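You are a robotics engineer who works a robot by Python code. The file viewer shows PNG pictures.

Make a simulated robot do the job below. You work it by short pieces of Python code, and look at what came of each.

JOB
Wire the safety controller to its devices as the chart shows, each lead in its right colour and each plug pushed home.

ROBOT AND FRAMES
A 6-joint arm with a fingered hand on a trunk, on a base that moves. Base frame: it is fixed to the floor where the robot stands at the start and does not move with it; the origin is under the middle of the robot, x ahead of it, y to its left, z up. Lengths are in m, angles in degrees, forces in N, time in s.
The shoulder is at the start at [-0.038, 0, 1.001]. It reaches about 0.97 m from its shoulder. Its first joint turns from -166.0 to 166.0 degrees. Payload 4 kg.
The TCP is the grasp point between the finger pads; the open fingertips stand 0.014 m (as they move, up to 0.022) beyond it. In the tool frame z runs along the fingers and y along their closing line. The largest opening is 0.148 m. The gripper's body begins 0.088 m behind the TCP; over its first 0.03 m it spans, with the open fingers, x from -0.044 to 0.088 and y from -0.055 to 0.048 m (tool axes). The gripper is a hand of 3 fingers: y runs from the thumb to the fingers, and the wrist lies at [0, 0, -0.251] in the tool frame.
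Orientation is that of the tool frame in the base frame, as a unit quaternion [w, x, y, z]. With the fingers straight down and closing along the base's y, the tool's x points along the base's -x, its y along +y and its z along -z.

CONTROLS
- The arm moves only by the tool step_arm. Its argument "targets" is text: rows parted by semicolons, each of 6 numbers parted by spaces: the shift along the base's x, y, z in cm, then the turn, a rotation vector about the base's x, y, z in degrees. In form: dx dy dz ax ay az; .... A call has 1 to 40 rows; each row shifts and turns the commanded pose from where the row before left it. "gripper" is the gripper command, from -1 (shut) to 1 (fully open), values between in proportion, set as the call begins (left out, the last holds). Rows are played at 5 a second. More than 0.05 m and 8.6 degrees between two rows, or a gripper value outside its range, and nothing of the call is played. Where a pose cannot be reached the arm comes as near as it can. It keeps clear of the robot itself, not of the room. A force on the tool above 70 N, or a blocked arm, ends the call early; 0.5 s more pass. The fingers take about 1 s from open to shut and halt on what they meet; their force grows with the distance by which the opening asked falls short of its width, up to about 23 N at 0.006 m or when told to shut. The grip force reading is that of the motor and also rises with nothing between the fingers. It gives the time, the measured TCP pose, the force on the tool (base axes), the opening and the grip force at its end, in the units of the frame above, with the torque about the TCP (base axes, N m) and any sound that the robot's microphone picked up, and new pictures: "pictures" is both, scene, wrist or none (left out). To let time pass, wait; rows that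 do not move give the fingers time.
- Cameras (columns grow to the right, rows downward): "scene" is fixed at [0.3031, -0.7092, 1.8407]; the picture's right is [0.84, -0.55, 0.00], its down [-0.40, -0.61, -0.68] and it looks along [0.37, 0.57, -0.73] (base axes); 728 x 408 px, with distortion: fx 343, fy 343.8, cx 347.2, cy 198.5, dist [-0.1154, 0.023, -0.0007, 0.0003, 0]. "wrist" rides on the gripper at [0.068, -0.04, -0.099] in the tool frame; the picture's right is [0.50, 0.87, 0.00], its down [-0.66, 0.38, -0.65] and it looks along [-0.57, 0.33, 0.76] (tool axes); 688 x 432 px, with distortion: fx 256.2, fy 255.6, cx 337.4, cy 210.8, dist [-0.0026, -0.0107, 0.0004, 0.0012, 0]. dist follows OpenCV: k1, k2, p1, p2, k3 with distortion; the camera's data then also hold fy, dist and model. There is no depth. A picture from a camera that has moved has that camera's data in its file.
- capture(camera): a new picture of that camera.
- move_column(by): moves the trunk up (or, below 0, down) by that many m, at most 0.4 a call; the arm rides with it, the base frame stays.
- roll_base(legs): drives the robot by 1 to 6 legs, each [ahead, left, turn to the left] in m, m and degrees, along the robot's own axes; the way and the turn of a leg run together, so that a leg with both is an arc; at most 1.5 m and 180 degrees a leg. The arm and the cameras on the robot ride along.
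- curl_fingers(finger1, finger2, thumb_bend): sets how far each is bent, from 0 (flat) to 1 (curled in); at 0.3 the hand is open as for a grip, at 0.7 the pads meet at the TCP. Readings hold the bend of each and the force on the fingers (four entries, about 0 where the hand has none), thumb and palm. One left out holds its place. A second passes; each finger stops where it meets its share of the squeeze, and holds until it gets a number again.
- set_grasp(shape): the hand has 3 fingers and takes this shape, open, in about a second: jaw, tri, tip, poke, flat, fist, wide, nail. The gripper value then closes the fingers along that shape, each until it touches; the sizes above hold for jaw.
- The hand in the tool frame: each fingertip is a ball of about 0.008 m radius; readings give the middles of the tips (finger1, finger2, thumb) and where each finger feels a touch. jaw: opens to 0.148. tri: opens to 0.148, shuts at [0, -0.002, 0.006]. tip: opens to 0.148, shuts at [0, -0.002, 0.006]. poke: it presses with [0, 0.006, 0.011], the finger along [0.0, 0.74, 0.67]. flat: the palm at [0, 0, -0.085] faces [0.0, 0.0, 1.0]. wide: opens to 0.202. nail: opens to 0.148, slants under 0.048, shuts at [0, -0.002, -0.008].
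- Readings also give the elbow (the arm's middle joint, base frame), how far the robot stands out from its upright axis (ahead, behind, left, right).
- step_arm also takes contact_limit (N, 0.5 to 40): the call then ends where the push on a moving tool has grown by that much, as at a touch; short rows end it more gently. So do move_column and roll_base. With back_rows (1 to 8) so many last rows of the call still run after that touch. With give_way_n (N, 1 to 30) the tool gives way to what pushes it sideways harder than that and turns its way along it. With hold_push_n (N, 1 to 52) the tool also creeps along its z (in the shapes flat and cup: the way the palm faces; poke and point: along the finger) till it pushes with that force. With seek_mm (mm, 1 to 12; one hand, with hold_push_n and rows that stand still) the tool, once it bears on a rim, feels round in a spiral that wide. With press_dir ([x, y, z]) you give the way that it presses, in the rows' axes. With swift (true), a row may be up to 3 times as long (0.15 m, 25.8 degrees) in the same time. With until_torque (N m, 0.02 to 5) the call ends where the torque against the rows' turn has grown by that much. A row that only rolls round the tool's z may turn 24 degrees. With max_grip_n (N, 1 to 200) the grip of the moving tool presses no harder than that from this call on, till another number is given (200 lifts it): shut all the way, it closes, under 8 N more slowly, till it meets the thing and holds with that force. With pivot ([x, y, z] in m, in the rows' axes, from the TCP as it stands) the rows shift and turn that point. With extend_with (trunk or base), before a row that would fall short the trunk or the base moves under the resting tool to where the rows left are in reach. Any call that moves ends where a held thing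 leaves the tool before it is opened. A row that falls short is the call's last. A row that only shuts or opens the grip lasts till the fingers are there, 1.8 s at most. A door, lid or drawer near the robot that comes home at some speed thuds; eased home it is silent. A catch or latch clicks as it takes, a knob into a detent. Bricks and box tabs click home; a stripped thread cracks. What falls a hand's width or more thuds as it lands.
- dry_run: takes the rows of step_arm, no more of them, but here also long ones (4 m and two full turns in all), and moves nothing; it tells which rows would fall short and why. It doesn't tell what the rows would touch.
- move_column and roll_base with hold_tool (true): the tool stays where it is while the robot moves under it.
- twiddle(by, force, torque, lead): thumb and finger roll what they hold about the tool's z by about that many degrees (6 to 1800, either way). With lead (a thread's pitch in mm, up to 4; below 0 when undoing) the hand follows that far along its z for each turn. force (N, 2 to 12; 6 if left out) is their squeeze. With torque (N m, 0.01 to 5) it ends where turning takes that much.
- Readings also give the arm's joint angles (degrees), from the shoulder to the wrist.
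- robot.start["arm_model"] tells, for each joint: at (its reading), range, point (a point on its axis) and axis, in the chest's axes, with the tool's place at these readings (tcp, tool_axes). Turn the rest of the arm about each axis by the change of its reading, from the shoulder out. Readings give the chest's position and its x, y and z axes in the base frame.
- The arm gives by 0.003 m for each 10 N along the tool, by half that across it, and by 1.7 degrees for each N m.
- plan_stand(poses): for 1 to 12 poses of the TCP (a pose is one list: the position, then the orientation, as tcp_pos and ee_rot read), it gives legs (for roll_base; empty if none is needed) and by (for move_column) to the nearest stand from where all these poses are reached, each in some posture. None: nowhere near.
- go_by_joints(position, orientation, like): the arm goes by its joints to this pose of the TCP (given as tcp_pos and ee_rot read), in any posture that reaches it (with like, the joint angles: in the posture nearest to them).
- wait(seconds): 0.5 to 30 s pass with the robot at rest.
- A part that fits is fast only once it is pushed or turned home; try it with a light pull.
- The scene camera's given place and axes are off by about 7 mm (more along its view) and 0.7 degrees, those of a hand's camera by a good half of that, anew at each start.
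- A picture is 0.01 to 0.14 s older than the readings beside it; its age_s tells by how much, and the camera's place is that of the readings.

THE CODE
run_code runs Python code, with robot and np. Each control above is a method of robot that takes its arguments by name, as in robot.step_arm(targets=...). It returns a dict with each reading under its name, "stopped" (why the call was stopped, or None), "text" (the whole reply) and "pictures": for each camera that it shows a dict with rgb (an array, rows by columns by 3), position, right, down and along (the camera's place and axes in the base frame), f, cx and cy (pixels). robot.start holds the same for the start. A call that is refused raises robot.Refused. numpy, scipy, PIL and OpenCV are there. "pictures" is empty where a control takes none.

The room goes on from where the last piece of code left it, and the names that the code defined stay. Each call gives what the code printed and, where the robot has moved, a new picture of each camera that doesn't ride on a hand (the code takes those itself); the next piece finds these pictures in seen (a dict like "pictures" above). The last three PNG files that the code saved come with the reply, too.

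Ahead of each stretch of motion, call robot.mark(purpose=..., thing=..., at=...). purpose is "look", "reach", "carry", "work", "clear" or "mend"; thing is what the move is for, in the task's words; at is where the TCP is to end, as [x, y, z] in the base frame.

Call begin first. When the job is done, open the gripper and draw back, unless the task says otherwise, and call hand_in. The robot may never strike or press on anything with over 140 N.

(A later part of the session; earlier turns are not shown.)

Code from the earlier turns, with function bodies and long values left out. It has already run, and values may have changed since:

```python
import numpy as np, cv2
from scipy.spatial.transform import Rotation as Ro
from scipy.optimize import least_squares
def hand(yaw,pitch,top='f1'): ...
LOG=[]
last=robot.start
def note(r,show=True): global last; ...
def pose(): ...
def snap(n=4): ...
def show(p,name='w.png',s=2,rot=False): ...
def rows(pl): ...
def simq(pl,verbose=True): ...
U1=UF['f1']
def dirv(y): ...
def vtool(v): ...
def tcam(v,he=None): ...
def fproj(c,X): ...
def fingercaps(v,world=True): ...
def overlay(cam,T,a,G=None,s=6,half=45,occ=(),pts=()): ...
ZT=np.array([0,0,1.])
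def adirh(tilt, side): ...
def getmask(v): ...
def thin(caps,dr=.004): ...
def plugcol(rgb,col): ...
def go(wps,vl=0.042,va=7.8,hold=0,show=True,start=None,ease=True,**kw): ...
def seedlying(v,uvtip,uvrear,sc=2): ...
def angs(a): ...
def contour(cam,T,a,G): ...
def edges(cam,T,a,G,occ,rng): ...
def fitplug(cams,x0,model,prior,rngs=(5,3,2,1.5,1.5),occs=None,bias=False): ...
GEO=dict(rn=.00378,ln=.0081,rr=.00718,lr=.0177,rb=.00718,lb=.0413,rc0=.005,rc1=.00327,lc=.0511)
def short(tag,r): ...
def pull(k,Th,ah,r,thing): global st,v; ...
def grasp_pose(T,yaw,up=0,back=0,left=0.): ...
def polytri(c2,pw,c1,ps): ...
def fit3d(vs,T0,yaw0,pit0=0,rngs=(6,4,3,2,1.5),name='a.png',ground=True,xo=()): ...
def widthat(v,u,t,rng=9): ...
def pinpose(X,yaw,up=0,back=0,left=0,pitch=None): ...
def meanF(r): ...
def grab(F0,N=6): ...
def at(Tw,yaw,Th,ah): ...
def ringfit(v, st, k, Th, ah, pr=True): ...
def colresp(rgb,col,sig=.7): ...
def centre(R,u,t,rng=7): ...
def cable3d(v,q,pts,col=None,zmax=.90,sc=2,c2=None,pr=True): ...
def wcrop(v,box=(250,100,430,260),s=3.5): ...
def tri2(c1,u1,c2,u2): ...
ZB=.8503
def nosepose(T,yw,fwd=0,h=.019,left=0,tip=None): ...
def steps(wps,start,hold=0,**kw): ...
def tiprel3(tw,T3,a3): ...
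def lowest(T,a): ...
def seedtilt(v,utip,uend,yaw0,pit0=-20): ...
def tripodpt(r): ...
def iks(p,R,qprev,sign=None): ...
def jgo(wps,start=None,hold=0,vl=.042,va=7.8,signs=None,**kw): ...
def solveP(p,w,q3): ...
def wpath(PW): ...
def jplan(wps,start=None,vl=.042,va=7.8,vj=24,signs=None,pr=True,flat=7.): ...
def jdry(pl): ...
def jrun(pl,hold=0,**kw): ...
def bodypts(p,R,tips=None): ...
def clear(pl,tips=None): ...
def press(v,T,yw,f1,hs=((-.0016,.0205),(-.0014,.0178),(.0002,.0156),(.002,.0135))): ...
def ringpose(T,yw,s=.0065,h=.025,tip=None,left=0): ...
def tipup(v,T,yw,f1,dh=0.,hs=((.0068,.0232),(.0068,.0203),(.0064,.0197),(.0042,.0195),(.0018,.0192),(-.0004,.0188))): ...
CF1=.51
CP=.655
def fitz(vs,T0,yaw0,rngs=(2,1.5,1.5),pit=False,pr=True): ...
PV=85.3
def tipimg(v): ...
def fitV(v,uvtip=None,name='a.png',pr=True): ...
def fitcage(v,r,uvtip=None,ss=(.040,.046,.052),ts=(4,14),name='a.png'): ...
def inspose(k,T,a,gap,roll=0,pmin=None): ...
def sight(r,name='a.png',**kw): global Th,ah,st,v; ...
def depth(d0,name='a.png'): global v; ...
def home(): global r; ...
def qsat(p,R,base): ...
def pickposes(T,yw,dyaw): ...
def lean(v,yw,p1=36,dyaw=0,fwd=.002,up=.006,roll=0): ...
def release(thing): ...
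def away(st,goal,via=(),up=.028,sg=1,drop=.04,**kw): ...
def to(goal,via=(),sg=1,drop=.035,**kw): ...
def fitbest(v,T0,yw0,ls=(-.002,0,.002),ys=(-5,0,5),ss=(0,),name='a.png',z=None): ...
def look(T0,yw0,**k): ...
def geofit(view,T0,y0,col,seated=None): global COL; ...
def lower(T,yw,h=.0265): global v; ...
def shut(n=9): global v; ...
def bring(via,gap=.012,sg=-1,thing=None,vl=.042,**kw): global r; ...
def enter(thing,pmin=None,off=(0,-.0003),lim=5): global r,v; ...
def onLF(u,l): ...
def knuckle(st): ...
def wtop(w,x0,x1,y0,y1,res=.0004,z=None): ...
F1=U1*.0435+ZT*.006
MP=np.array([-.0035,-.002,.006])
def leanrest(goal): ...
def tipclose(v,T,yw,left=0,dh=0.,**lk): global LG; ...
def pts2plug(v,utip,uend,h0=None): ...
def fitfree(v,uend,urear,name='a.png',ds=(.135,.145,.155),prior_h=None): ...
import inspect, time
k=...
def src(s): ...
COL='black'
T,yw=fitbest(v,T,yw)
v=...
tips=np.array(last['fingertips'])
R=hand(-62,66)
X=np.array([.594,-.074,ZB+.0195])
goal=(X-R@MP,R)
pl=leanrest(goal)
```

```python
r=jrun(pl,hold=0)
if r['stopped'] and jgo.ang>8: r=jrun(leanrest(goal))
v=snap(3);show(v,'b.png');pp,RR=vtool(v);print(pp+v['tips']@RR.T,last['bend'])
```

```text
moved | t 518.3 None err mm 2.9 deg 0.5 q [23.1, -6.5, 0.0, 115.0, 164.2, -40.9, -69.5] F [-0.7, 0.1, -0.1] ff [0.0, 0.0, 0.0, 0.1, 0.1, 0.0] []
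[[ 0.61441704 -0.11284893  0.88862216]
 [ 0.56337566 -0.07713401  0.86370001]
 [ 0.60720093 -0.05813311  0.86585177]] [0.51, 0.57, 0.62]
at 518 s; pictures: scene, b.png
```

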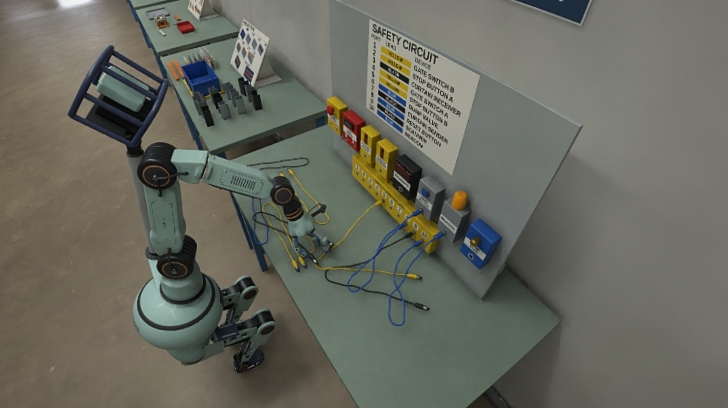

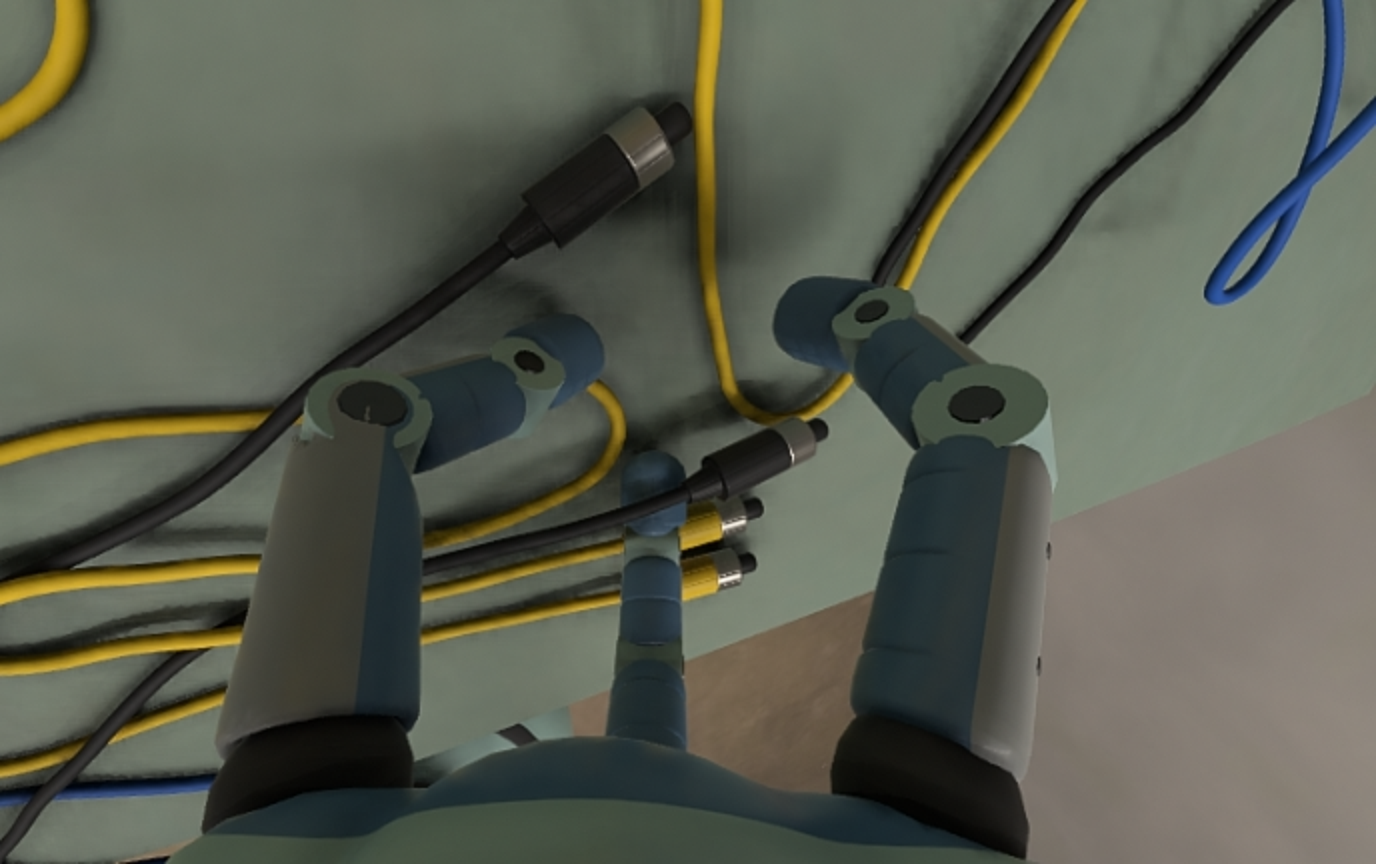

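```python
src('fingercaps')
for a,b,rr in fingercaps(v): 
    d=b-a;print((a-[0,0,ZB]).round(3),(b-[0,0,ZB]).round(3),rr,'slope %.0f'%np.degrees(np.arcsin(-d[2]/np.linalg.norm(d))))
print([(l['bend'],l['fingertips'][0]) for l in LOG if 'bend' in l and l['bend'][0]<.46][::12][:12])
```

```text
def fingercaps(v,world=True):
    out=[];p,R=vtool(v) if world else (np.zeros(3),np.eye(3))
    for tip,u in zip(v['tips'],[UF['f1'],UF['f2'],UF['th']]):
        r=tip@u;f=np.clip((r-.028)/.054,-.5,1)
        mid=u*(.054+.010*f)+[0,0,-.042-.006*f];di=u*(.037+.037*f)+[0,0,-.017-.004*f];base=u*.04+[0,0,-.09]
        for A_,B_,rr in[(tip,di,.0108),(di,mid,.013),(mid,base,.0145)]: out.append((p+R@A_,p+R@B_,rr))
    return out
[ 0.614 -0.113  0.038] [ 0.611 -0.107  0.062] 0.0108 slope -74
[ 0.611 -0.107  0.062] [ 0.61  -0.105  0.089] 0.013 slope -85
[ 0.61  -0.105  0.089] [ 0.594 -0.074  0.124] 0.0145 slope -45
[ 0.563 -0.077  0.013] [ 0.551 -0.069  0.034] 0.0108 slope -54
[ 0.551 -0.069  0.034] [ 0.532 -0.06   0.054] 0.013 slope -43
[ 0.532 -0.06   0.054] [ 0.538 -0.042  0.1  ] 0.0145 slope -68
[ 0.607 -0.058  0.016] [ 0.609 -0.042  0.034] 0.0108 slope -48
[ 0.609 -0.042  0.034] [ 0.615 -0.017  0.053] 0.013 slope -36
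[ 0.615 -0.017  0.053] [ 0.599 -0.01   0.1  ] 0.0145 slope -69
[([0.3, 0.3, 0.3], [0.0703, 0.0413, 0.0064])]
at 518 s; pictures: none, as the robot has not moved
```

```python
p,R=pose();r=go([(p+[.012,0,.012],R)],show=False)
r=note(robot.curl_fingers(finger2=.40),False)
v=snap(3);show(v,'b.png');pp,RR=vtool(v);print(last['time'],pp+v['tips']@RR.T,last['bend'],last['finger forces'],[l for l in r['text'].split('\n') if l.startswith('heard')])
```

```text
520.9 [[ 0.62690996 -0.11306186  0.89992065]
 [ 0.5485355  -0.07827464  0.86905224]
 [ 0.61955097 -0.05851891  0.87678418]] [0.51, 0.42, 0.62] [0.0, 0.0, 0.1, 0.1, 0.0, 0.0] []
at 521 s; pictures: scene, b.png
```

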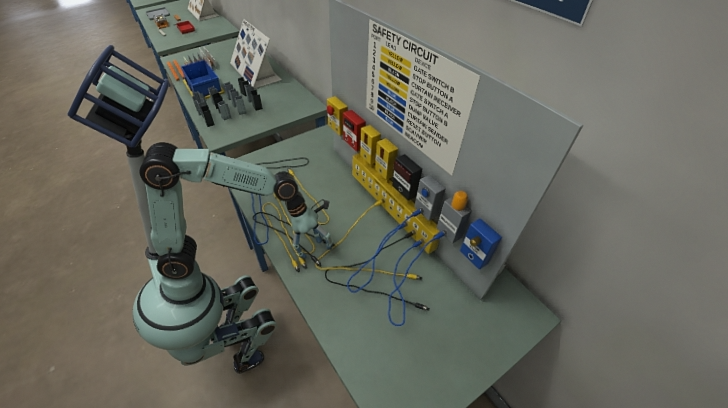

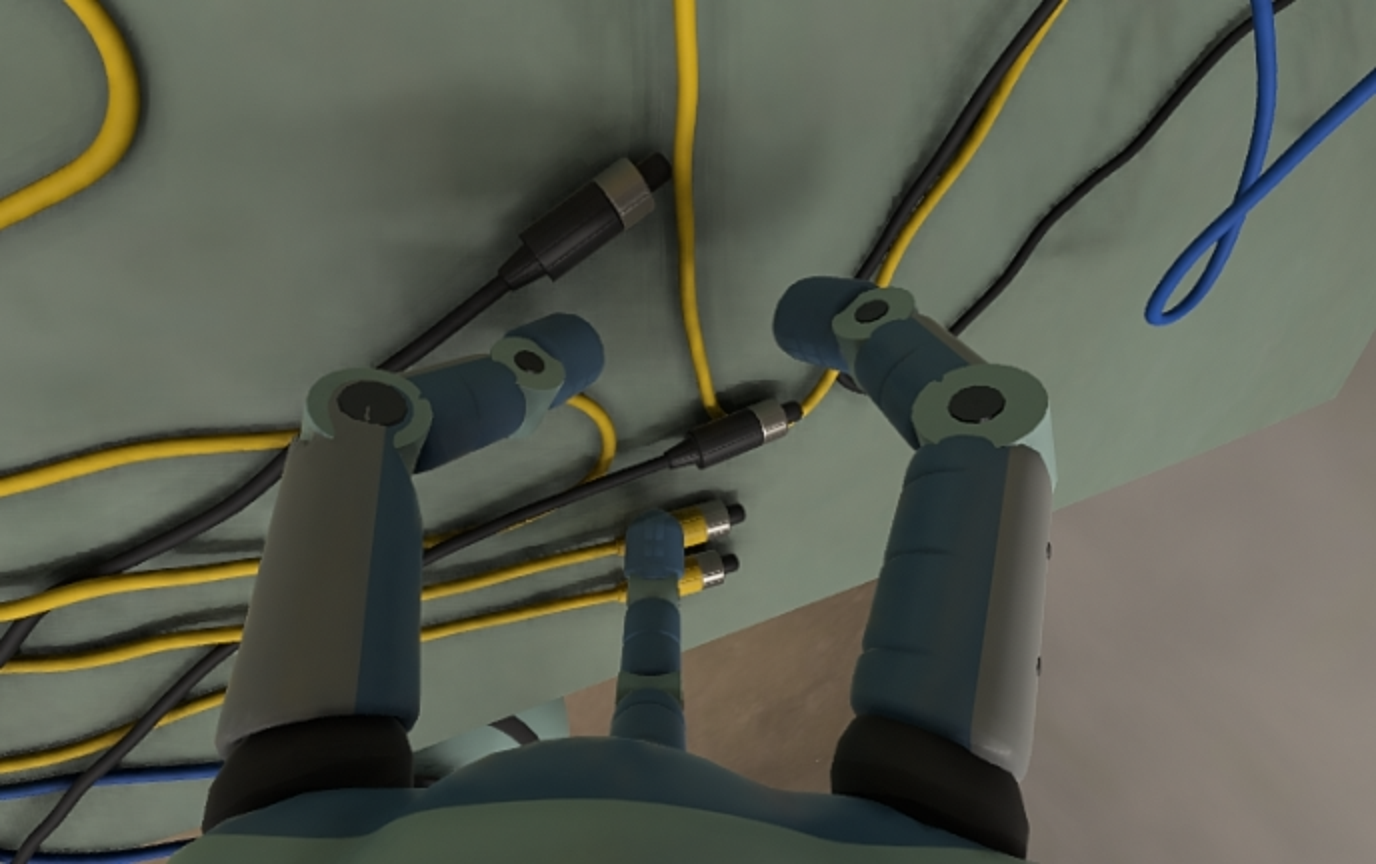

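```python
_lean0=lean
def lean(v,yw,p1=36,dyaw=0,fwd=.002,up=.006,roll=0,phi=0):
    pp,RR=v if isinstance(v,tuple) else vtool(v);M=MP;X=pp+RR@M;wps=[];p0=PV;c=np.array([0,0,.011])
    def Q(f): return Ro.from_rotvec(dirv(yw)*np.radians(phi*f)).as_matrix()
    def Rf(f):
        R=hand(yw+dyaw*f,p0+(p1-p0)*f);return Q(f)@R@Ro.from_rotvec(ZT*np.radians(roll*f)).as_matrix()
    L=sum(np.degrees(Ro.from_matrix(Rf(a+.1)@Rf(a).T).magnitude()) for a in np.arange(0,1,.1))
    n=int(np.ceil(L/7.7+1));sp_=np.ones(n);sp_[0]=sp_[-1]=.5
    for f in np.cumsum(sp_)/sp_.sum():
        R=Rf(f);wps.append((X+c-Q(f)@c+(dirv(yw)*fwd+[0,0,up])*f-R@M,R))
    return (wps,(pp,RR))
T,yw=fitbest(v,T,yw);T0,yw0=T.copy(),yw
g=ringpose(np.array(T),yw,.0014,.0165);base=last['robot x, y, heading'][:2]
tp=np.array([F1,[-.0071,.0037,.006],[0,-.008,.0055]])
for p1,phi in((36,-15),(36,-22),(40,-15),(33,-25)):
    pl=lean(g,yw,p1,phi=phi);print(p1,phi,qsat(*pl[0][-1],base));clear(pl,tp)
```

```text
plug tip [ 0.6607 -0.0928] yaw -62.4 78 75 sc [62, 62, 62, 62, 62, 61]
36 -15 [[0, 1, 120, -74, 55, 166], [0, 1, 120, 106, -55, -14]]
max x [0.746, 0.743, 0.739, 0.736, 0.732, 0.727, 0.722, 0.72] 
lowest mm [2, 3, 4, 4, 5, 6, 6, 3]
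36 -22 [[-1, 3, 118, -72, 60, 160], [-1, 3, 118, 108, -60, -20]]
max x [0.747, 0.745, 0.744, 0.742, 0.74, 0.737, 0.734, 0.729, 0.727] 
lowest mm [2, 3, 3, 4, 4, 5, 5, 1, -2]
40 -15 [[1, 1, 118, -68, 54, 160], [1, 1, 118, 112, -54, -20]]
max x [0.746, 0.743, 0.741, 0.738, 0.734, 0.731, 0.727, 0.724] 
lowest mm [2, 3, 4, 4, 5, 6, 6, 6]
33 -25 [[-2, 4, 119, -76, 63, 162], [-2, 4, 119, 104, -63, -18]]
max x [0.747, 0.746, 0.744, 0.743, 0.74, 0.737, 0.733, 0.729, 0.726] 
lowest mm [2, 3, 3, 4, 4, 5, 3, -3, -7]
at 521 s; pictures: a.png
```

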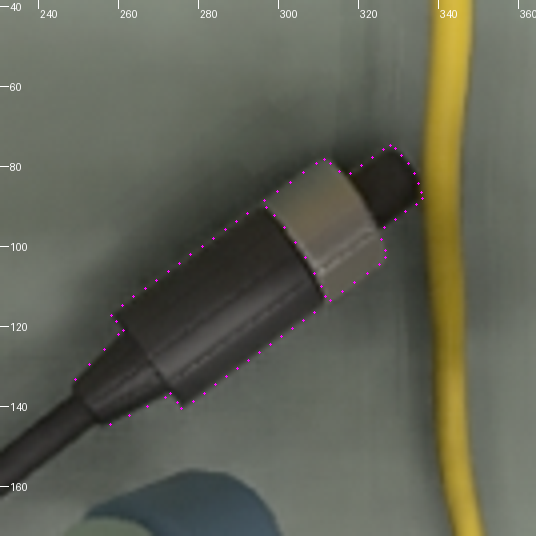

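```python
goal=ringpose(T0,yw0,s=.009,h=.045);p,R=pose()
pl=jplan([(p+[0,0,.03],R),(np.array([.63,-.07,.945]),None),(goal[0]+[0,0,.02],None),goal],signs=[-1,0,0,1]);clear(pl,np.array(last['fingertips']))
if jdry(pl):
    robot.mark(purpose='reach',thing='black lead',at=list(map(float,goal[0])))
    r=jrun(pl,hold=0)
    r=note(robot.curl_fingers(finger1=CF1,finger2=CP,thumb_bend=CP),False);print(r['bend'],r['fingertips'])
    v,T,yw=look(T0,yw0,rad=.006,dy=8)
```

```text
Traceback (most recent call last):
  File "code260", line 2, in <module>
    pl=jplan([(p+[0,0,.03],R),(np.array([.63,-.07,.945]),None),(goal[0]+[0,0,.02],None),goal],signs=[-1,0,0,1]);clear(pl,np.array(last['fingertips']))
  File "code167", line 9, in jplan
    if not c_: raise Exception('out of reach: %s'%np.round(p,3))
               ^^^^^^^^^^^^^^^^^^^^^^^^^^^^^^^^^^^^^^^^^^^^^^^^^
Exception: out of reach: [ 0.606 -0.076  0.918]
at 521 s; pictures: none, as the robot has not moved
```

```python
goal=ringpose(T0,yw0,s=.009,h=.045);p,R=pose()
pl=jplan([(p+[0,0,.03],hand(-60,60)),(np.array([.63,-.07,.945]),None),(goal[0]+[0,0,.02],None),goal],signs=[-1,0,0,1]);clear(pl,np.array(last['fingertips']))
print([np.round(x[0],3).tolist() for x in pl[0]])
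jdry(pl)
```

```text
rows 16 q end [25.  5. 93.  3. 66. 97.] J4 [160, 150, 138, 124, 108, 102, 99, 84, 69, 56, 45, 35, 25, 16, 7, 3] J5 [-43, -37, -30, -22, -13, -1, 10, 20, 29, 36, 42, 48, 54, 59, 64, 66] J6 range -67.0 97.0 pitch [61, 54, 47, 41, 37, 35, 35, 38, 43, 49, 55, 63, 70, 77, 84, 85]
max x [0.691, 0.682, 0.672, 0.66, 0.649, 0.654, 0.656, 0.66, 0.664, 0.668, 0.671, 0.689, 0.707, 0.723, 0.737, 0.744] 
lowest mm [25, 34, 35, 34, 35, 34, 29, 22, 18, 17, 17, 19, 21, 24, 26, 27]
[[0.606, -0.075, 0.906], [0.609, -0.075, 0.919], [0.613, -0.074, 0.925], [0.617, -0.073, 0.931], [0.623, -0.072, 0.937], [0.628, -0.069, 0.94], [0.631, -0.065, 0.939], [0.633, -0.059, 0.933], [0.634, -0.054, 0.927], [0.635, -0.05, 0.923], [0.636, -0.047, 0.918], [0.636, -0.046, 0.913], [0.636, -0.046, 0.909], [0.636, -0.046, 0.904], [0.636, -0.046, 0.9], [0.636, -0.046, 0.898]]
dry: would fall short: row 8, 9, 10 (row 8: the arm would meet the robot's body; short by 0.008 m and 7.0 degrees; another posture of the arm reaches the last pose; with extend_with the robot looks for a place from which the rows are in reach)
at 521 s; pictures: scene
```

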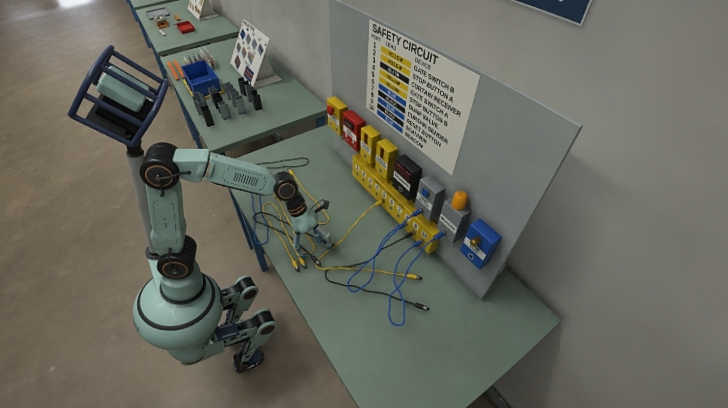

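```python
for via in([[.66,-.085,.95],[.67,-.07,.945]],[[.68,-.09,.96],[.68,-.07,.95]]):
    pl=jplan([(p+[.008,0,.03],hand(-60,60))]+[(np.array(x),None) for x in via]+[(goal[0]+[0.005,0,.02],None),goal],signs=[-1,0,0,0,1]);clear(pl,np.array(last['fingertips']))
    print(jplan.Q[:,2].round())
    if jdry(pl): break
```

```text
rows 16 q end [25.  5. 93.  3. 66. 97.] J4 [160, 150, 138, 123, 108, 102, 99, 84, 69, 56, 45, 34, 25, 16, 7, 3] J5 [-43, -37, -30, -22, -13, -1, 10, 19, 28, 36, 42, 48, 54, 59, 64, 66] J6 range -67.0 97.0 pitch [61, 54, 47, 41, 36, 35, 34, 36, 42, 48, 55, 62, 70, 77, 84, 85]
max x [0.696, 0.692, 0.686, 0.678, 0.672, 0.682, 0.689, 0.692, 0.69, 0.686, 0.683, 0.695, 0.71, 0.725, 0.738, 0.744] 
lowest mm [25, 34, 36, 36, 38, 39, 36, 31, 26, 23, 23, 24, 25, 26, 27, 27]
[112. 115. 120. 124. 127. 127. 127. 125. 122. 118. 113. 108. 103.  98.
  94.  93.]
dry: would fall short: row 7 (row 7: the arm can't take that pose from this posture; short by 0.01 m and 7.0 degrees; another posture of the arm reaches the last pose; with extend_with the robot looks for a place from which the rows are in reach)
rows 16 q end [25.  5. 93.  3. 66. 97.] J4 [160, 150, 137, 123, 108, 102, 99, 84, 69, 56, 45, 34, 25, 16, 7, 3] J5 [-43, -37, -30, -22, -13, -1, 10, 20, 28, 36, 42, 48, 54, 59, 64, 66] J6 range -67.0 97.0 pitch [61, 54, 47, 40, 36, 34, 33, 35, 41, 47, 54, 62, 69, 77, 83, 85]
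max x [0.696, 0.694, 0.689, 0.683, 0.681, 0.695, 0.703, 0.705, 0.701, 0.695, 0.689, 0.698, 0.711, 0.725, 0.738, 0.744] 
lowest mm [25, 35, 37, 39, 41, 45, 45, 38, 32, 29, 27, 28, 28, 28, 28, 27]
[112. 115. 119. 123. 125. 125. 124. 123. 120. 116. 112. 107. 103.  98.
  94.  93.]
dry: would fall short: row 7 (row 7: joint 4 at its end (1 is at the shoulder); short by 0.009 m and 7.0 degrees; another posture of the arm reaches the last pose; with extend_with the robot looks for a place from which the rows are in reach)
at 521 s; pictures: scene
```

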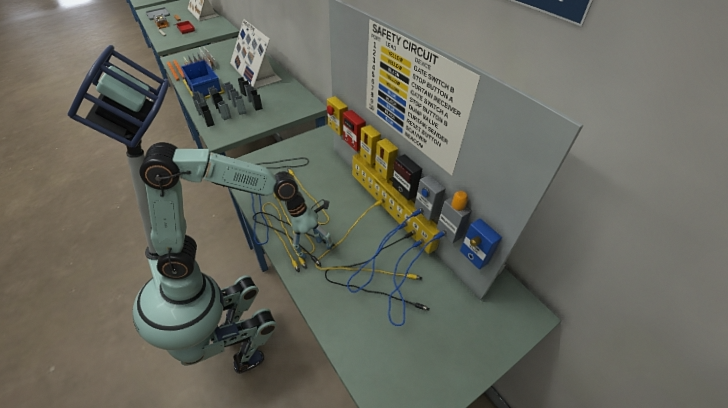

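```python
def jauto(wps,signs,start=None,**kw):
    c=[]
    for va in(7.8,7.5,7.2,6.9,6.6):
        for flat in(7.,11.):
            pl=jplan(wps,start=start,signs=signs,va=va,flat=flat,pr=False,**kw);Q=jplan.Q;m=np.abs(Q[:,4]).min();cross=(np.diff(np.sign(Q[:,4]))!=0).any()
            c.append((min(m,4.)-.25*len(Q),va,flat))
            if not cross: break
        if not cross: break
    c.sort(key=lambda t:-t[0])
    for _,va,flat in c:
        pl=jplan(wps,start=start,signs=signs,va=va,flat=flat,pr=False,**kw);t=robot.dry_run(targets='; '.join(rows(pl)))['text']
        if t.startswith('every row'):
            return jplan(wps,start=start,signs=signs,va=va,flat=flat,**kw)
        print(va,flat,t[:110])
    return None
pl=jauto([(p+[.008,0,.03],hand(-60,60))]+[(np.array(x),None) for x in [[.66,-.085,.95],[.67,-.07,.945]]]+[(goal[0]+[0.005,0,.02],None),goal],[-1,0,0,0,1])
if pl: clear(pl,np.array(last['fingertips']))
```

```text
rows 17 q end [25.  5. 93.  3. 66. 97.] J4 [160, 150, 138, 124, 108, 104, 104, 98, 82, 68, 55, 44, 34, 24, 16, 7, 3] J5 [-43, -38, -31, -24, -15, -5, 6, 16, 25, 33, 39, 45, 50, 55, 60, 64, 66] J6 range -67.0 97.0 pitch [62, 54, 47, 41, 37, 35, 34, 34, 38, 43, 49, 56, 63, 70, 78, 84, 85]
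max x [0.696, 0.693, 0.687, 0.679, 0.671, 0.68, 0.688, 0.691, 0.691, 0.688, 0.685, 0.683, 0.697, 0.712, 0.726, 0.738, 0.744] 
lowest mm [24, 34, 36, 36, 37, 39, 38, 32, 26, 23, 22, 22, 24, 25, 26, 27, 27]
at 521 s; pictures: scene
```

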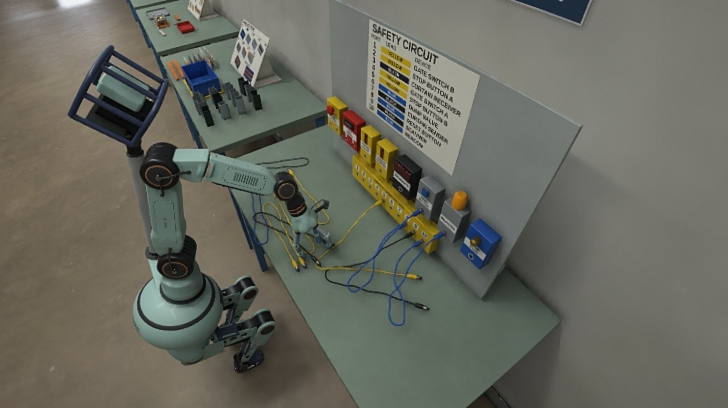

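```python
robot.mark(purpose='reach',thing='black lead',at=list(map(float,goal[0])))
r=jrun(pl,hold=0)
if jgo.ang<3:
    r=note(robot.curl_fingers(finger1=CF1,finger2=CP,thumb_bend=CP),False);print(r['bend'],r['fingertips'])
    v,T,yw=look(T0,yw0,rad=.006,dy=8)
```

```text
moved | t 525.0 None err mm 2.8 deg 0.6 q [25.7, 4.5, 0.0, 92.5, 4.2, 66.7, 96.1] F [0.1, 0.0, -0.1] ff [0.0, 0.0, 0.0, 0.1, 0.0, 0.1] []
[0.51, 0.64, 0.65] [[0.0385, 0.0223, 0.0065], [-0.0163, 0.0089, 0.0057], [0.0003, -0.0169, 0.0062]]
seek score 0.63 [ 0.6627 -0.0898  0.8582] -58.3635646686629
plug tip [ 0.6602 -0.0934] yaw -62.3 73 66 sc [59, 59, 59, 54, 40, 38]
at 527 s; pictures: scene, a.png, b.png
```

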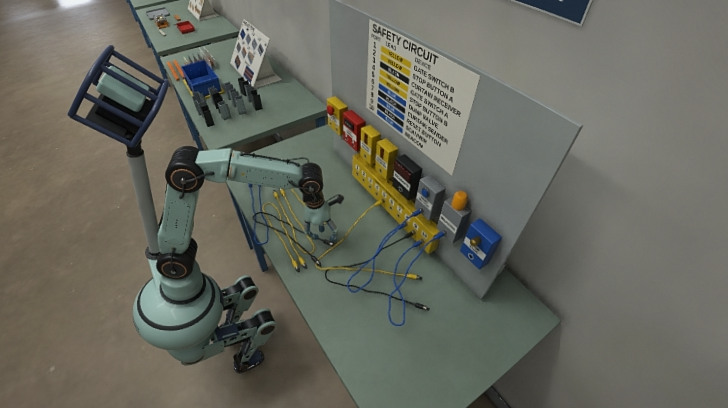

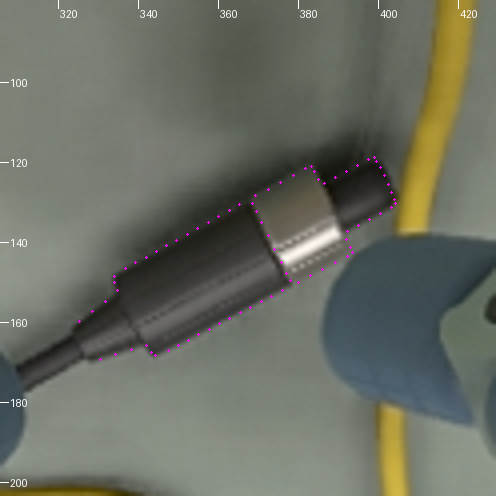

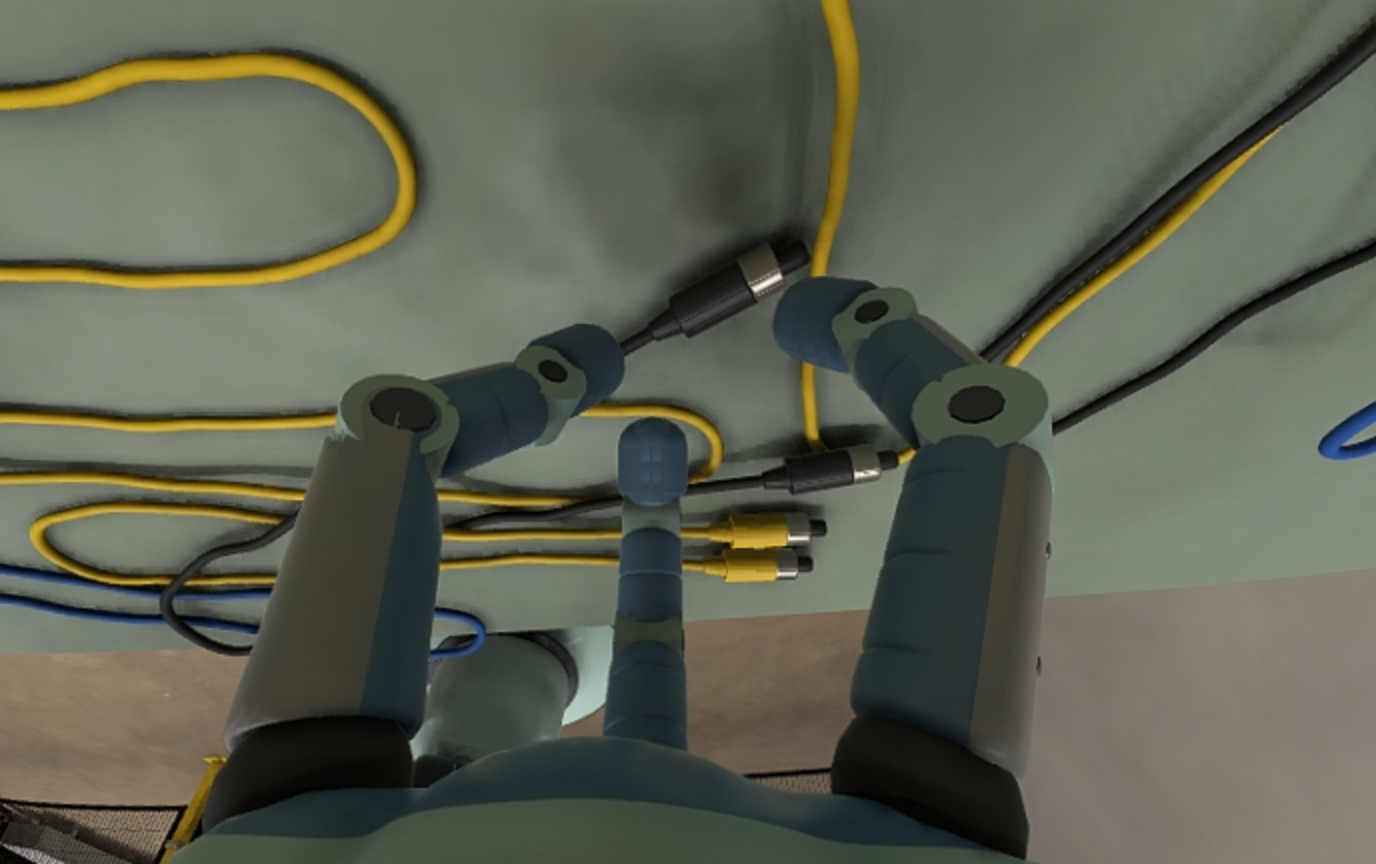

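```python
def setF1():
    global F1
    F1=U1*float(np.array(last['fingertips'][0])@U1)+ZT*.006
setF1();T,yw=lower(T,yw);show(v,'b.png');print(last['fingertips'],last['finger forces'])
```

```text
plug tip [ 0.6607 -0.0936] yaw -62.4 60 57 sc [46, 46]
f1 s 9.8 left -0.5 up 17.5
f2 s 63.2 left -15.6 up 13.9
th s 62.3 left 14.4 up 13.5
tip [ 0.6622 -0.0929  0.861 ] yaw -62.3 pitch -0.0 61 61 bias [-0.48]
[[0.0385, 0.0223, 0.0065], [-0.0154, 0.0087, 0.0058], [0.0003, -0.0169, 0.0062]] [0.0, 0.1, 0.0, 0.0, 0.0, 0.0]
at 528 s; pictures: scene, a.png, b.png
```

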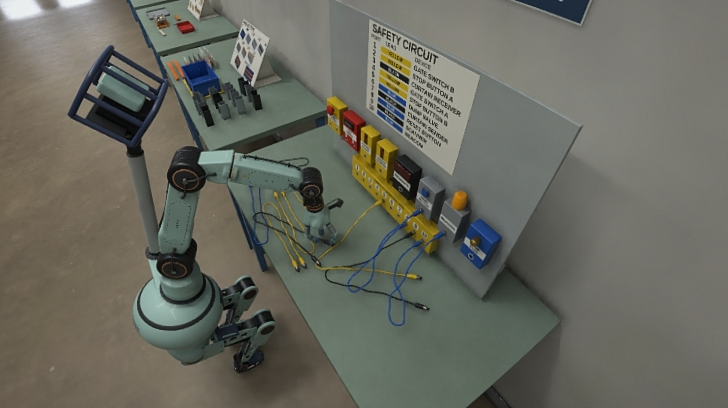

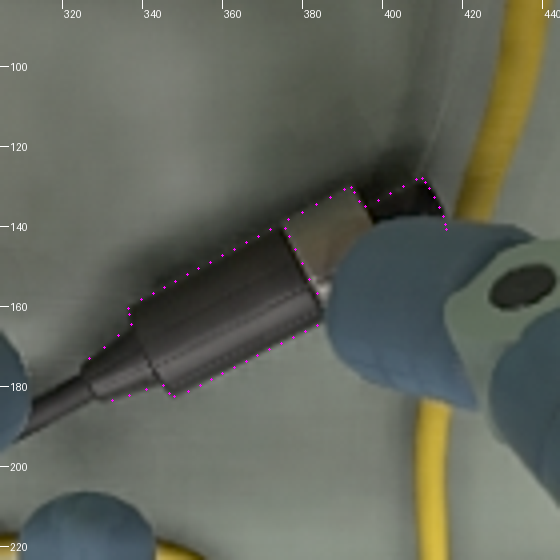

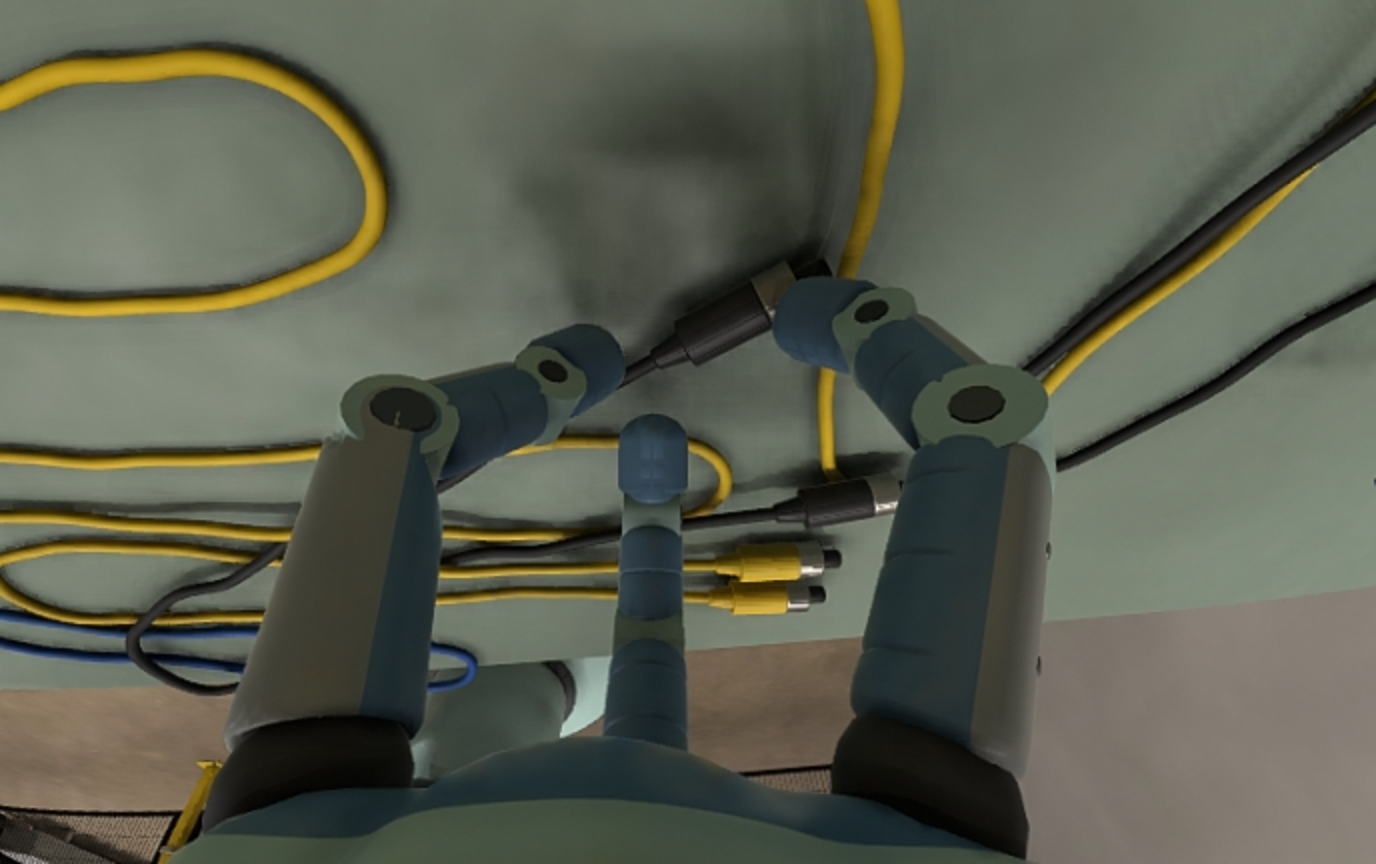

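```python
robot.mark(purpose='reach',thing='black lead',at=list(map(float,pickposes(T,yw,0)[1][0])))
ok=tipclose(v,T,yw,p1=38,phi=-16,up=.007);print(ok)
v=snap(3);show(v,'b.png')
Tv,av,sv=fitV(v)
```

```text
n 14 q end [  1.   1. 119. -70.  55. 162.] min [  1.  -0.  95. -70.  50.  97.] max [ 25.   7. 119.   3.  63. 162.] maxstep [ 4.  2.  4. 12.  4. 11.] err 0.000
dry: every row is in reach
moved | t 533.0 None err mm 3.5 deg 0.8 q [1.0, 0.7, 0.0, 118.6, -69.3, 54.5, 160.9] F [0.2, -0.1, -0.4] ff [0.0, 0.0, 0.0, 0.0, 0.2, 0.1] []
529.7 [6.1, 0.0, 0.0, 0.1, 0.0, 0.1] [0.1, -0.5, 7.0] tip heights [19.1 15.6 15.3] f1 r 43.1 left 1.2
530.8 [6.3, 0.0, 0.1, 0.1, 0.1, 0.0] [-0.4, -0.2, 6.5] tip heights [19.8 16.  15.8] f1 r 44.6 left 2.8
True
in V: s 65.5 left -0.1 above 9.1 tilt 15.0 side -4.7 low 1.2 sc [31, 29, 28, 28, 25]
at 533 s; pictures: scene, b.png, a.png
```

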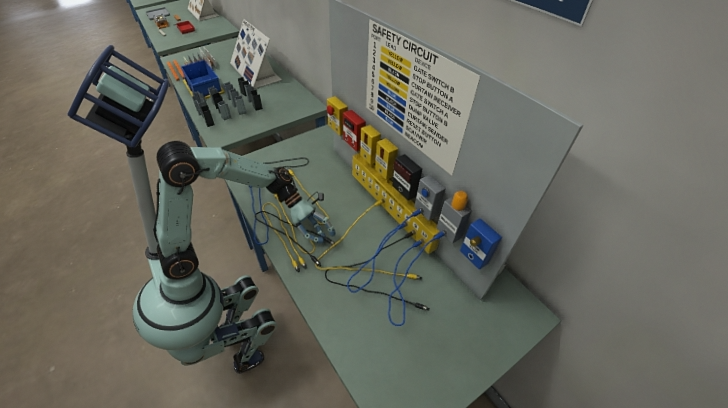

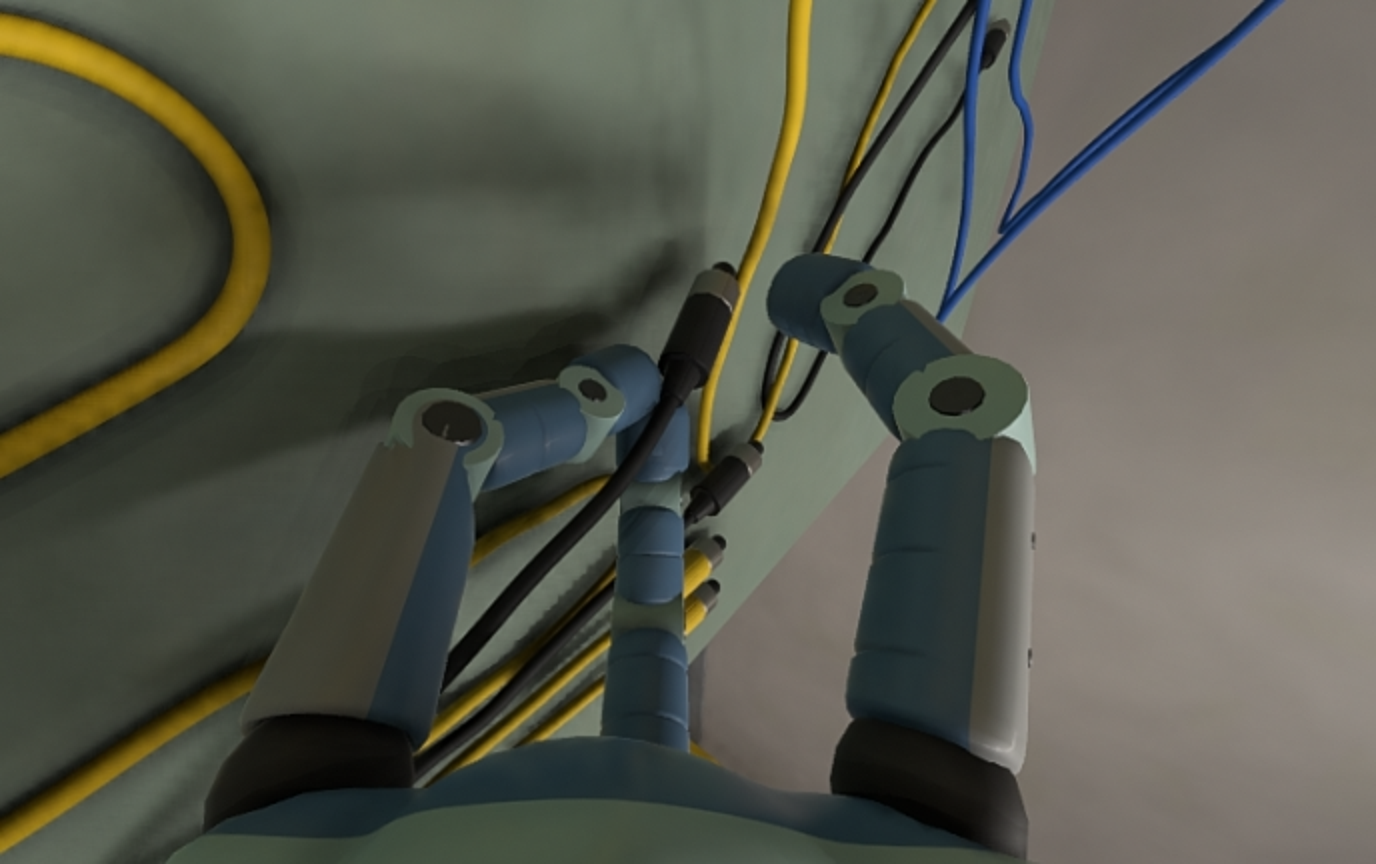

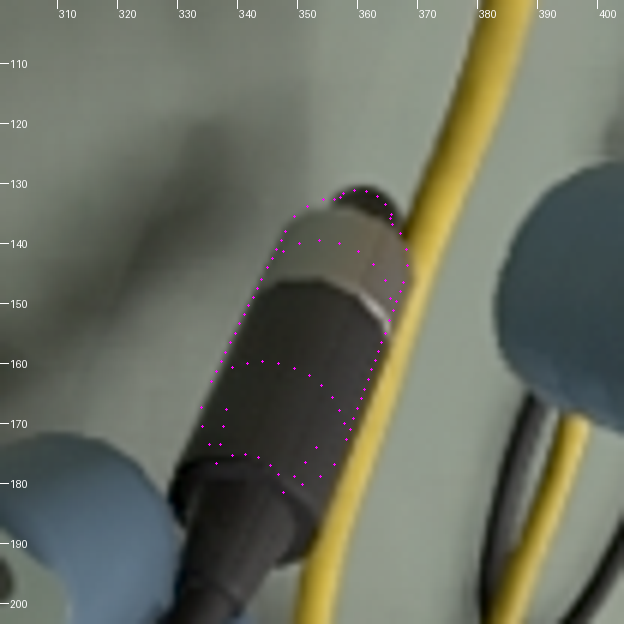

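```python
def fitV2(v,utip=None,name='a.png',ss=(.044,.050,.056,.062),ts=(15,28,40,52),sds=(-10,0,10)):
    c=tcam(v);c['mask']=getmask(v);c['pmask']=plugcol(v['rgb'],COL).astype(np.float32);o=thin(fingercaps(v,False),.0075);pp,RR=vtool(v)
    M=v['tips'][1:].mean(0);mod=lambda x:(x[:3],adirh(x[3],x[4]),GEO)
    def rel(x):
        T,a,_=mod(x);u=U1-a*(U1@a);u/=np.linalg.norm(u);d=T-M;return d@a,d@np.cross(u,a),d@u
    def prior(x):
        s,l,h=rel(x);T,a,_=mod(x);seat=np.interp(s,[.036,.042,.048,.056],[.014,.0135,.0095,.008])
        return np.array([l/.002,(h-seat)/.003,min(lowest(pp+RR@T,RR@a)-ZB,0)/.002])
    res=[]
    for s0 in ss:
        for t0 in ts:
            for sd in (sds if utip is None else (0,)):
                f=lambda x:np.r_[prior(x)[:2],(rel(x)[0]-s0)/.0005,(x[3]-np.radians(t0))/.02,(x[4]-np.radians(sd))/(.02 if utip is None else 1.),(fproj(c,x[:3])[0]-utip)/1. if utip is not None else []]
                x0=least_squares(f,np.r_[M+adirh(np.radians(t0),np.radians(sd))*s0+U1*.009,np.radians(t0),np.radians(sd)],x_scale=[.001,.001,.001,.02,.02]).x
                try: x,info=fitplug([c],x0,mod,prior,(5,3.5,2,1.5),[o],bias=True)
                except Exception: continue
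                q_,n_,w=edges(c,*mod(x),o,1.5);e=((fproj(c,contour(c,*mod(x))[0])-q_)*n_).sum(1)
                res.append(((np.minimum(w*2,1)*np.exp(-.5*(e/.6)**2)).sum()-.25*(prior(x)**2).sum(),x))
    res.sort(key=lambda t:-t[0]);sc,x=res[0];T,a,_=mod(x);s,l,h=rel(x);fitV2.sc=sc;fitV2.x=x;aw=RR@a
    print('in V: s %.1f left %.1f above %.1f tilt %.1f side %.1f low %.1f world pitch %.0f sc'%(s*1e3,l*1e3,h*1e3,*np.degrees(x[3:]),(lowest(pp+RR@T,RR@a)-ZB)*1e3,np.degrees(np.arcsin(aw[2]))),[round(t[0]) for t in res[:5]])
    c=dict(c);c['rgb']=(255*(v['rgb']/255.)**.7).astype(np.uint8)
    if name: overlay(c,T,a,s=6,half=52,occ=o).save(name)
    return T,a,s
t=time.time();Tv,av,sv=fitV2(v,np.array([361.,135]));print(time.time()-t)
```

```text
in V: s 51.7 left -0.9 above 8.9 tilt 23.8 side 4.2 low 10.8 world pitch -16 sc [72, 72, 71, 70, 70]
4.723952770233154
at 533 s; pictures: a.png
```

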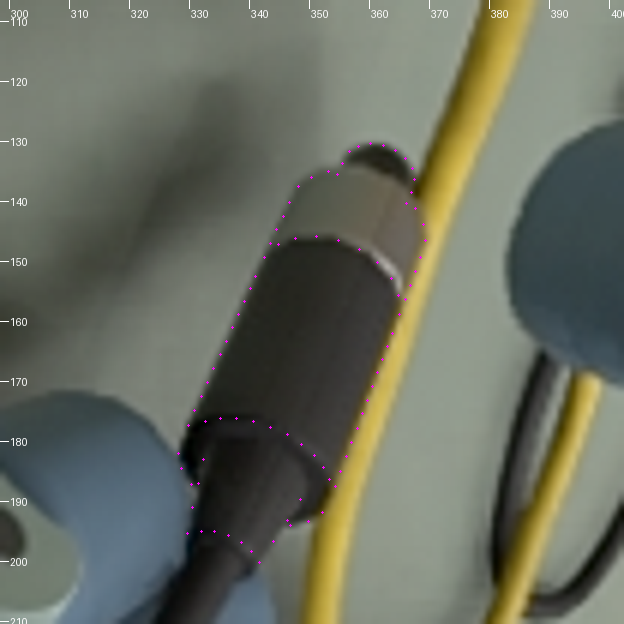

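```python
r=shut(12);Th,ah=fitcage(v,r);print(Th,angs(ah))
```

```text
536.2 [6.2, 0.0, 0.0, 0.0, 0.1, 0.0] [[0.0139, 0.0081, 0.0056], [-0.0026, 0.0033, 0.0061], [-0.0006, -0.0042, 0.006]] [0.0, 0.3, -0.1] 12.8
cage: tip [0.0139 0.0053 0.0587] tilt 9.5 side 3.1 s 52.6 off l 0.2 h 0.7 sc [(49, 53), (49, 53), (49, 53), (49, 53), (32, 50)]
[0.01385495 0.00529202 0.0587477 ] (np.float64(9.540268434574093), np.float64(3.0531471688737035))
at 536 s; pictures: scene, b.png, a.png
```

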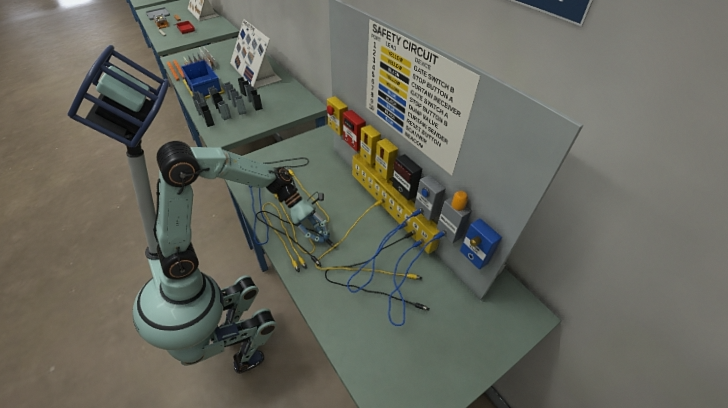

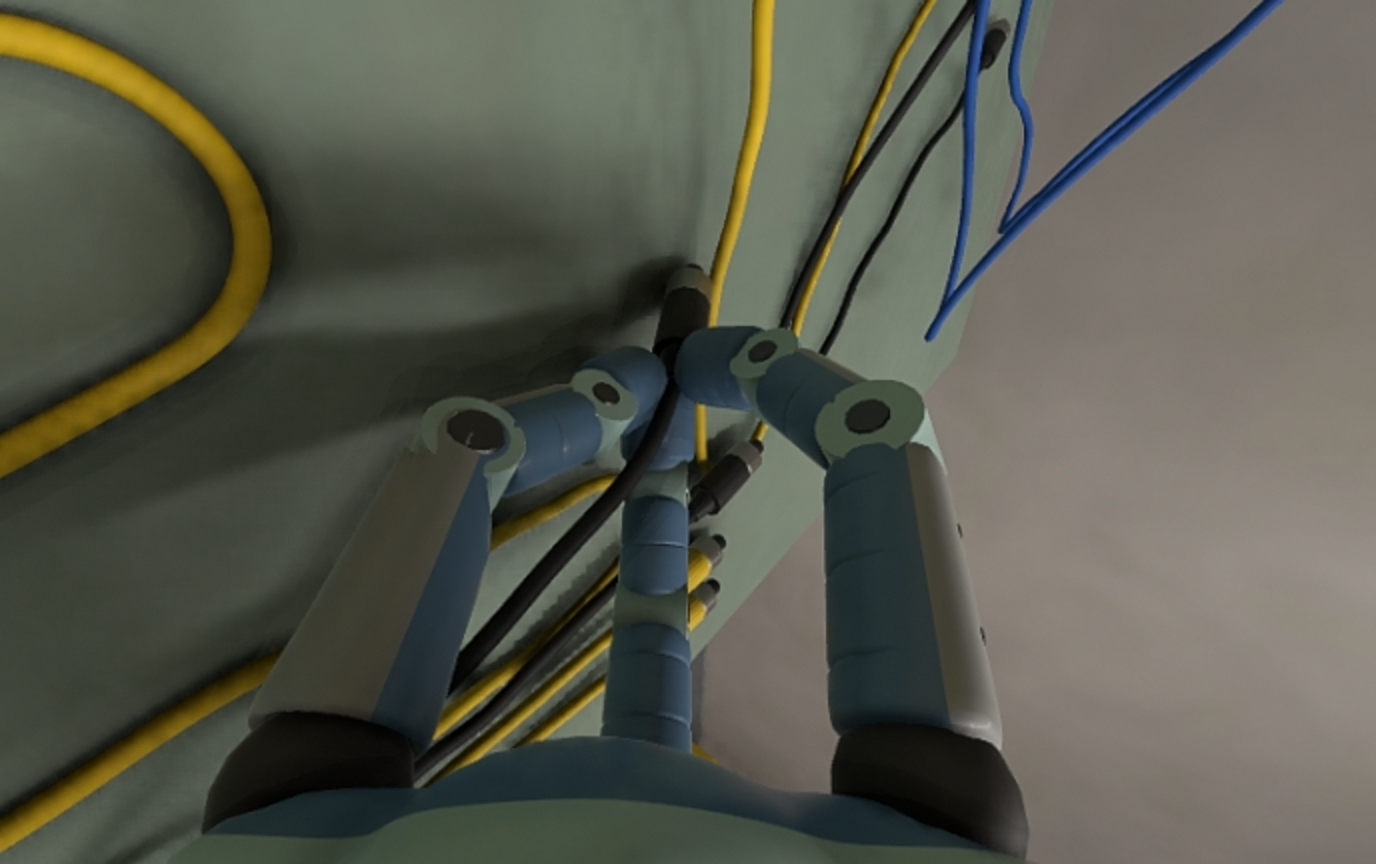

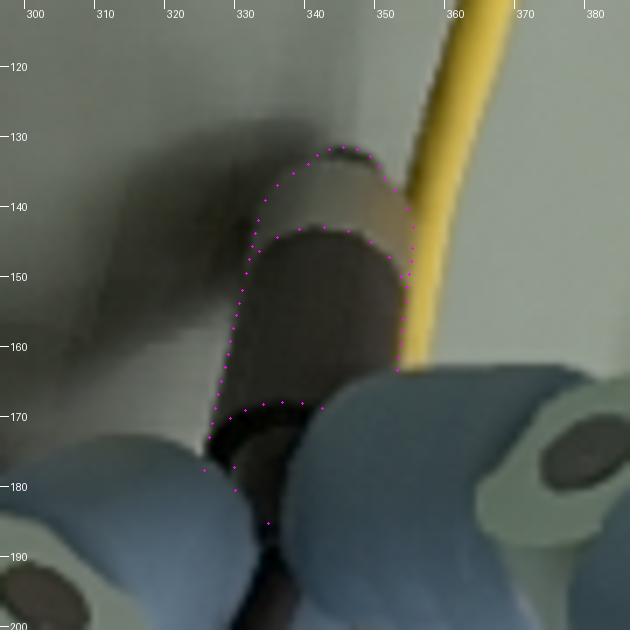

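```python
def bringplan(via,gap=.012,sg=-1,vl=.042,sv=0,back=(-.035,0,.016),roll=0):
    pa,Ra=inspose(k,Th,ah,.035,roll);wps=[(np.array(x),None) if not isinstance(x,tuple) else x for x in via]+[(pa+back,None),(pa,Ra),inspose(k,Th,ah,gap,roll)]
    pl=jauto(wps,[sv]*(len(wps)-2)+[sg,sg],start=vtool(v),vl=vl)
    if pl: clear(pl,v['tips'])
    return pl
def bringgo(pl,thing,**kw):
    global r
    robot.mark(purpose='carry',thing=thing,at=list(map(float,pl[0][-1][0])))
    r=jrun(pl,hold=1,**kw)
    if r['stopped']: 
        w=snap(2);show(w,'b.png');return None
    return sight(r)
k='7';p,R=vtool(v)
pl=bringplan([(p+[-.002,.006,.035],R),[.70,-.09,.965]],vl=.032,back=(-.035,0,.025))
print([np.round(x[0],3).tolist() for x in pl[0]])
```

```text
rows 14 q end [ 36.  20. 106. -43. -51.  94.] J4 [-68, -65, -63, -60, -58, -56, -54, -54, -52, -50, -48, -45, -44, -43] J5 [56, 55, 46, 36, 26, 16, 5, -6, -17, -28, -37, -47, -52, -51] J6 range 94.0 158.0 pitch [37, 38, 40, 40, 39, 37, 34, 31, 27, 23, 18, 13, 9, 9]
max x [0.722, 0.724, 0.722, 0.721, 0.72, 0.719, 0.732, 0.75, 0.766, 0.782, 0.797, 0.812, 0.83, 0.844] 
lowest mm [20, 42, 58, 70, 81, 91, 92, 86, 76, 65, 52, 39, 28, 28]
[[0.635, -0.048, 0.892], [0.641, -0.05, 0.912], [0.651, -0.056, 0.926], [0.665, -0.066, 0.937], [0.679, -0.076, 0.948], [0.694, -0.086, 0.957], [0.71, -0.098, 0.959], [0.727, -0.112, 0.953], [0.744, -0.126, 0.946], [0.76, -0.137, 0.939], [0.776, -0.143, 0.929], [0.792, -0.144, 0.919], [0.811, -0.144, 0.912], [0.825, -0.145, 0.911]]
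at 536 s; pictures: scene
```

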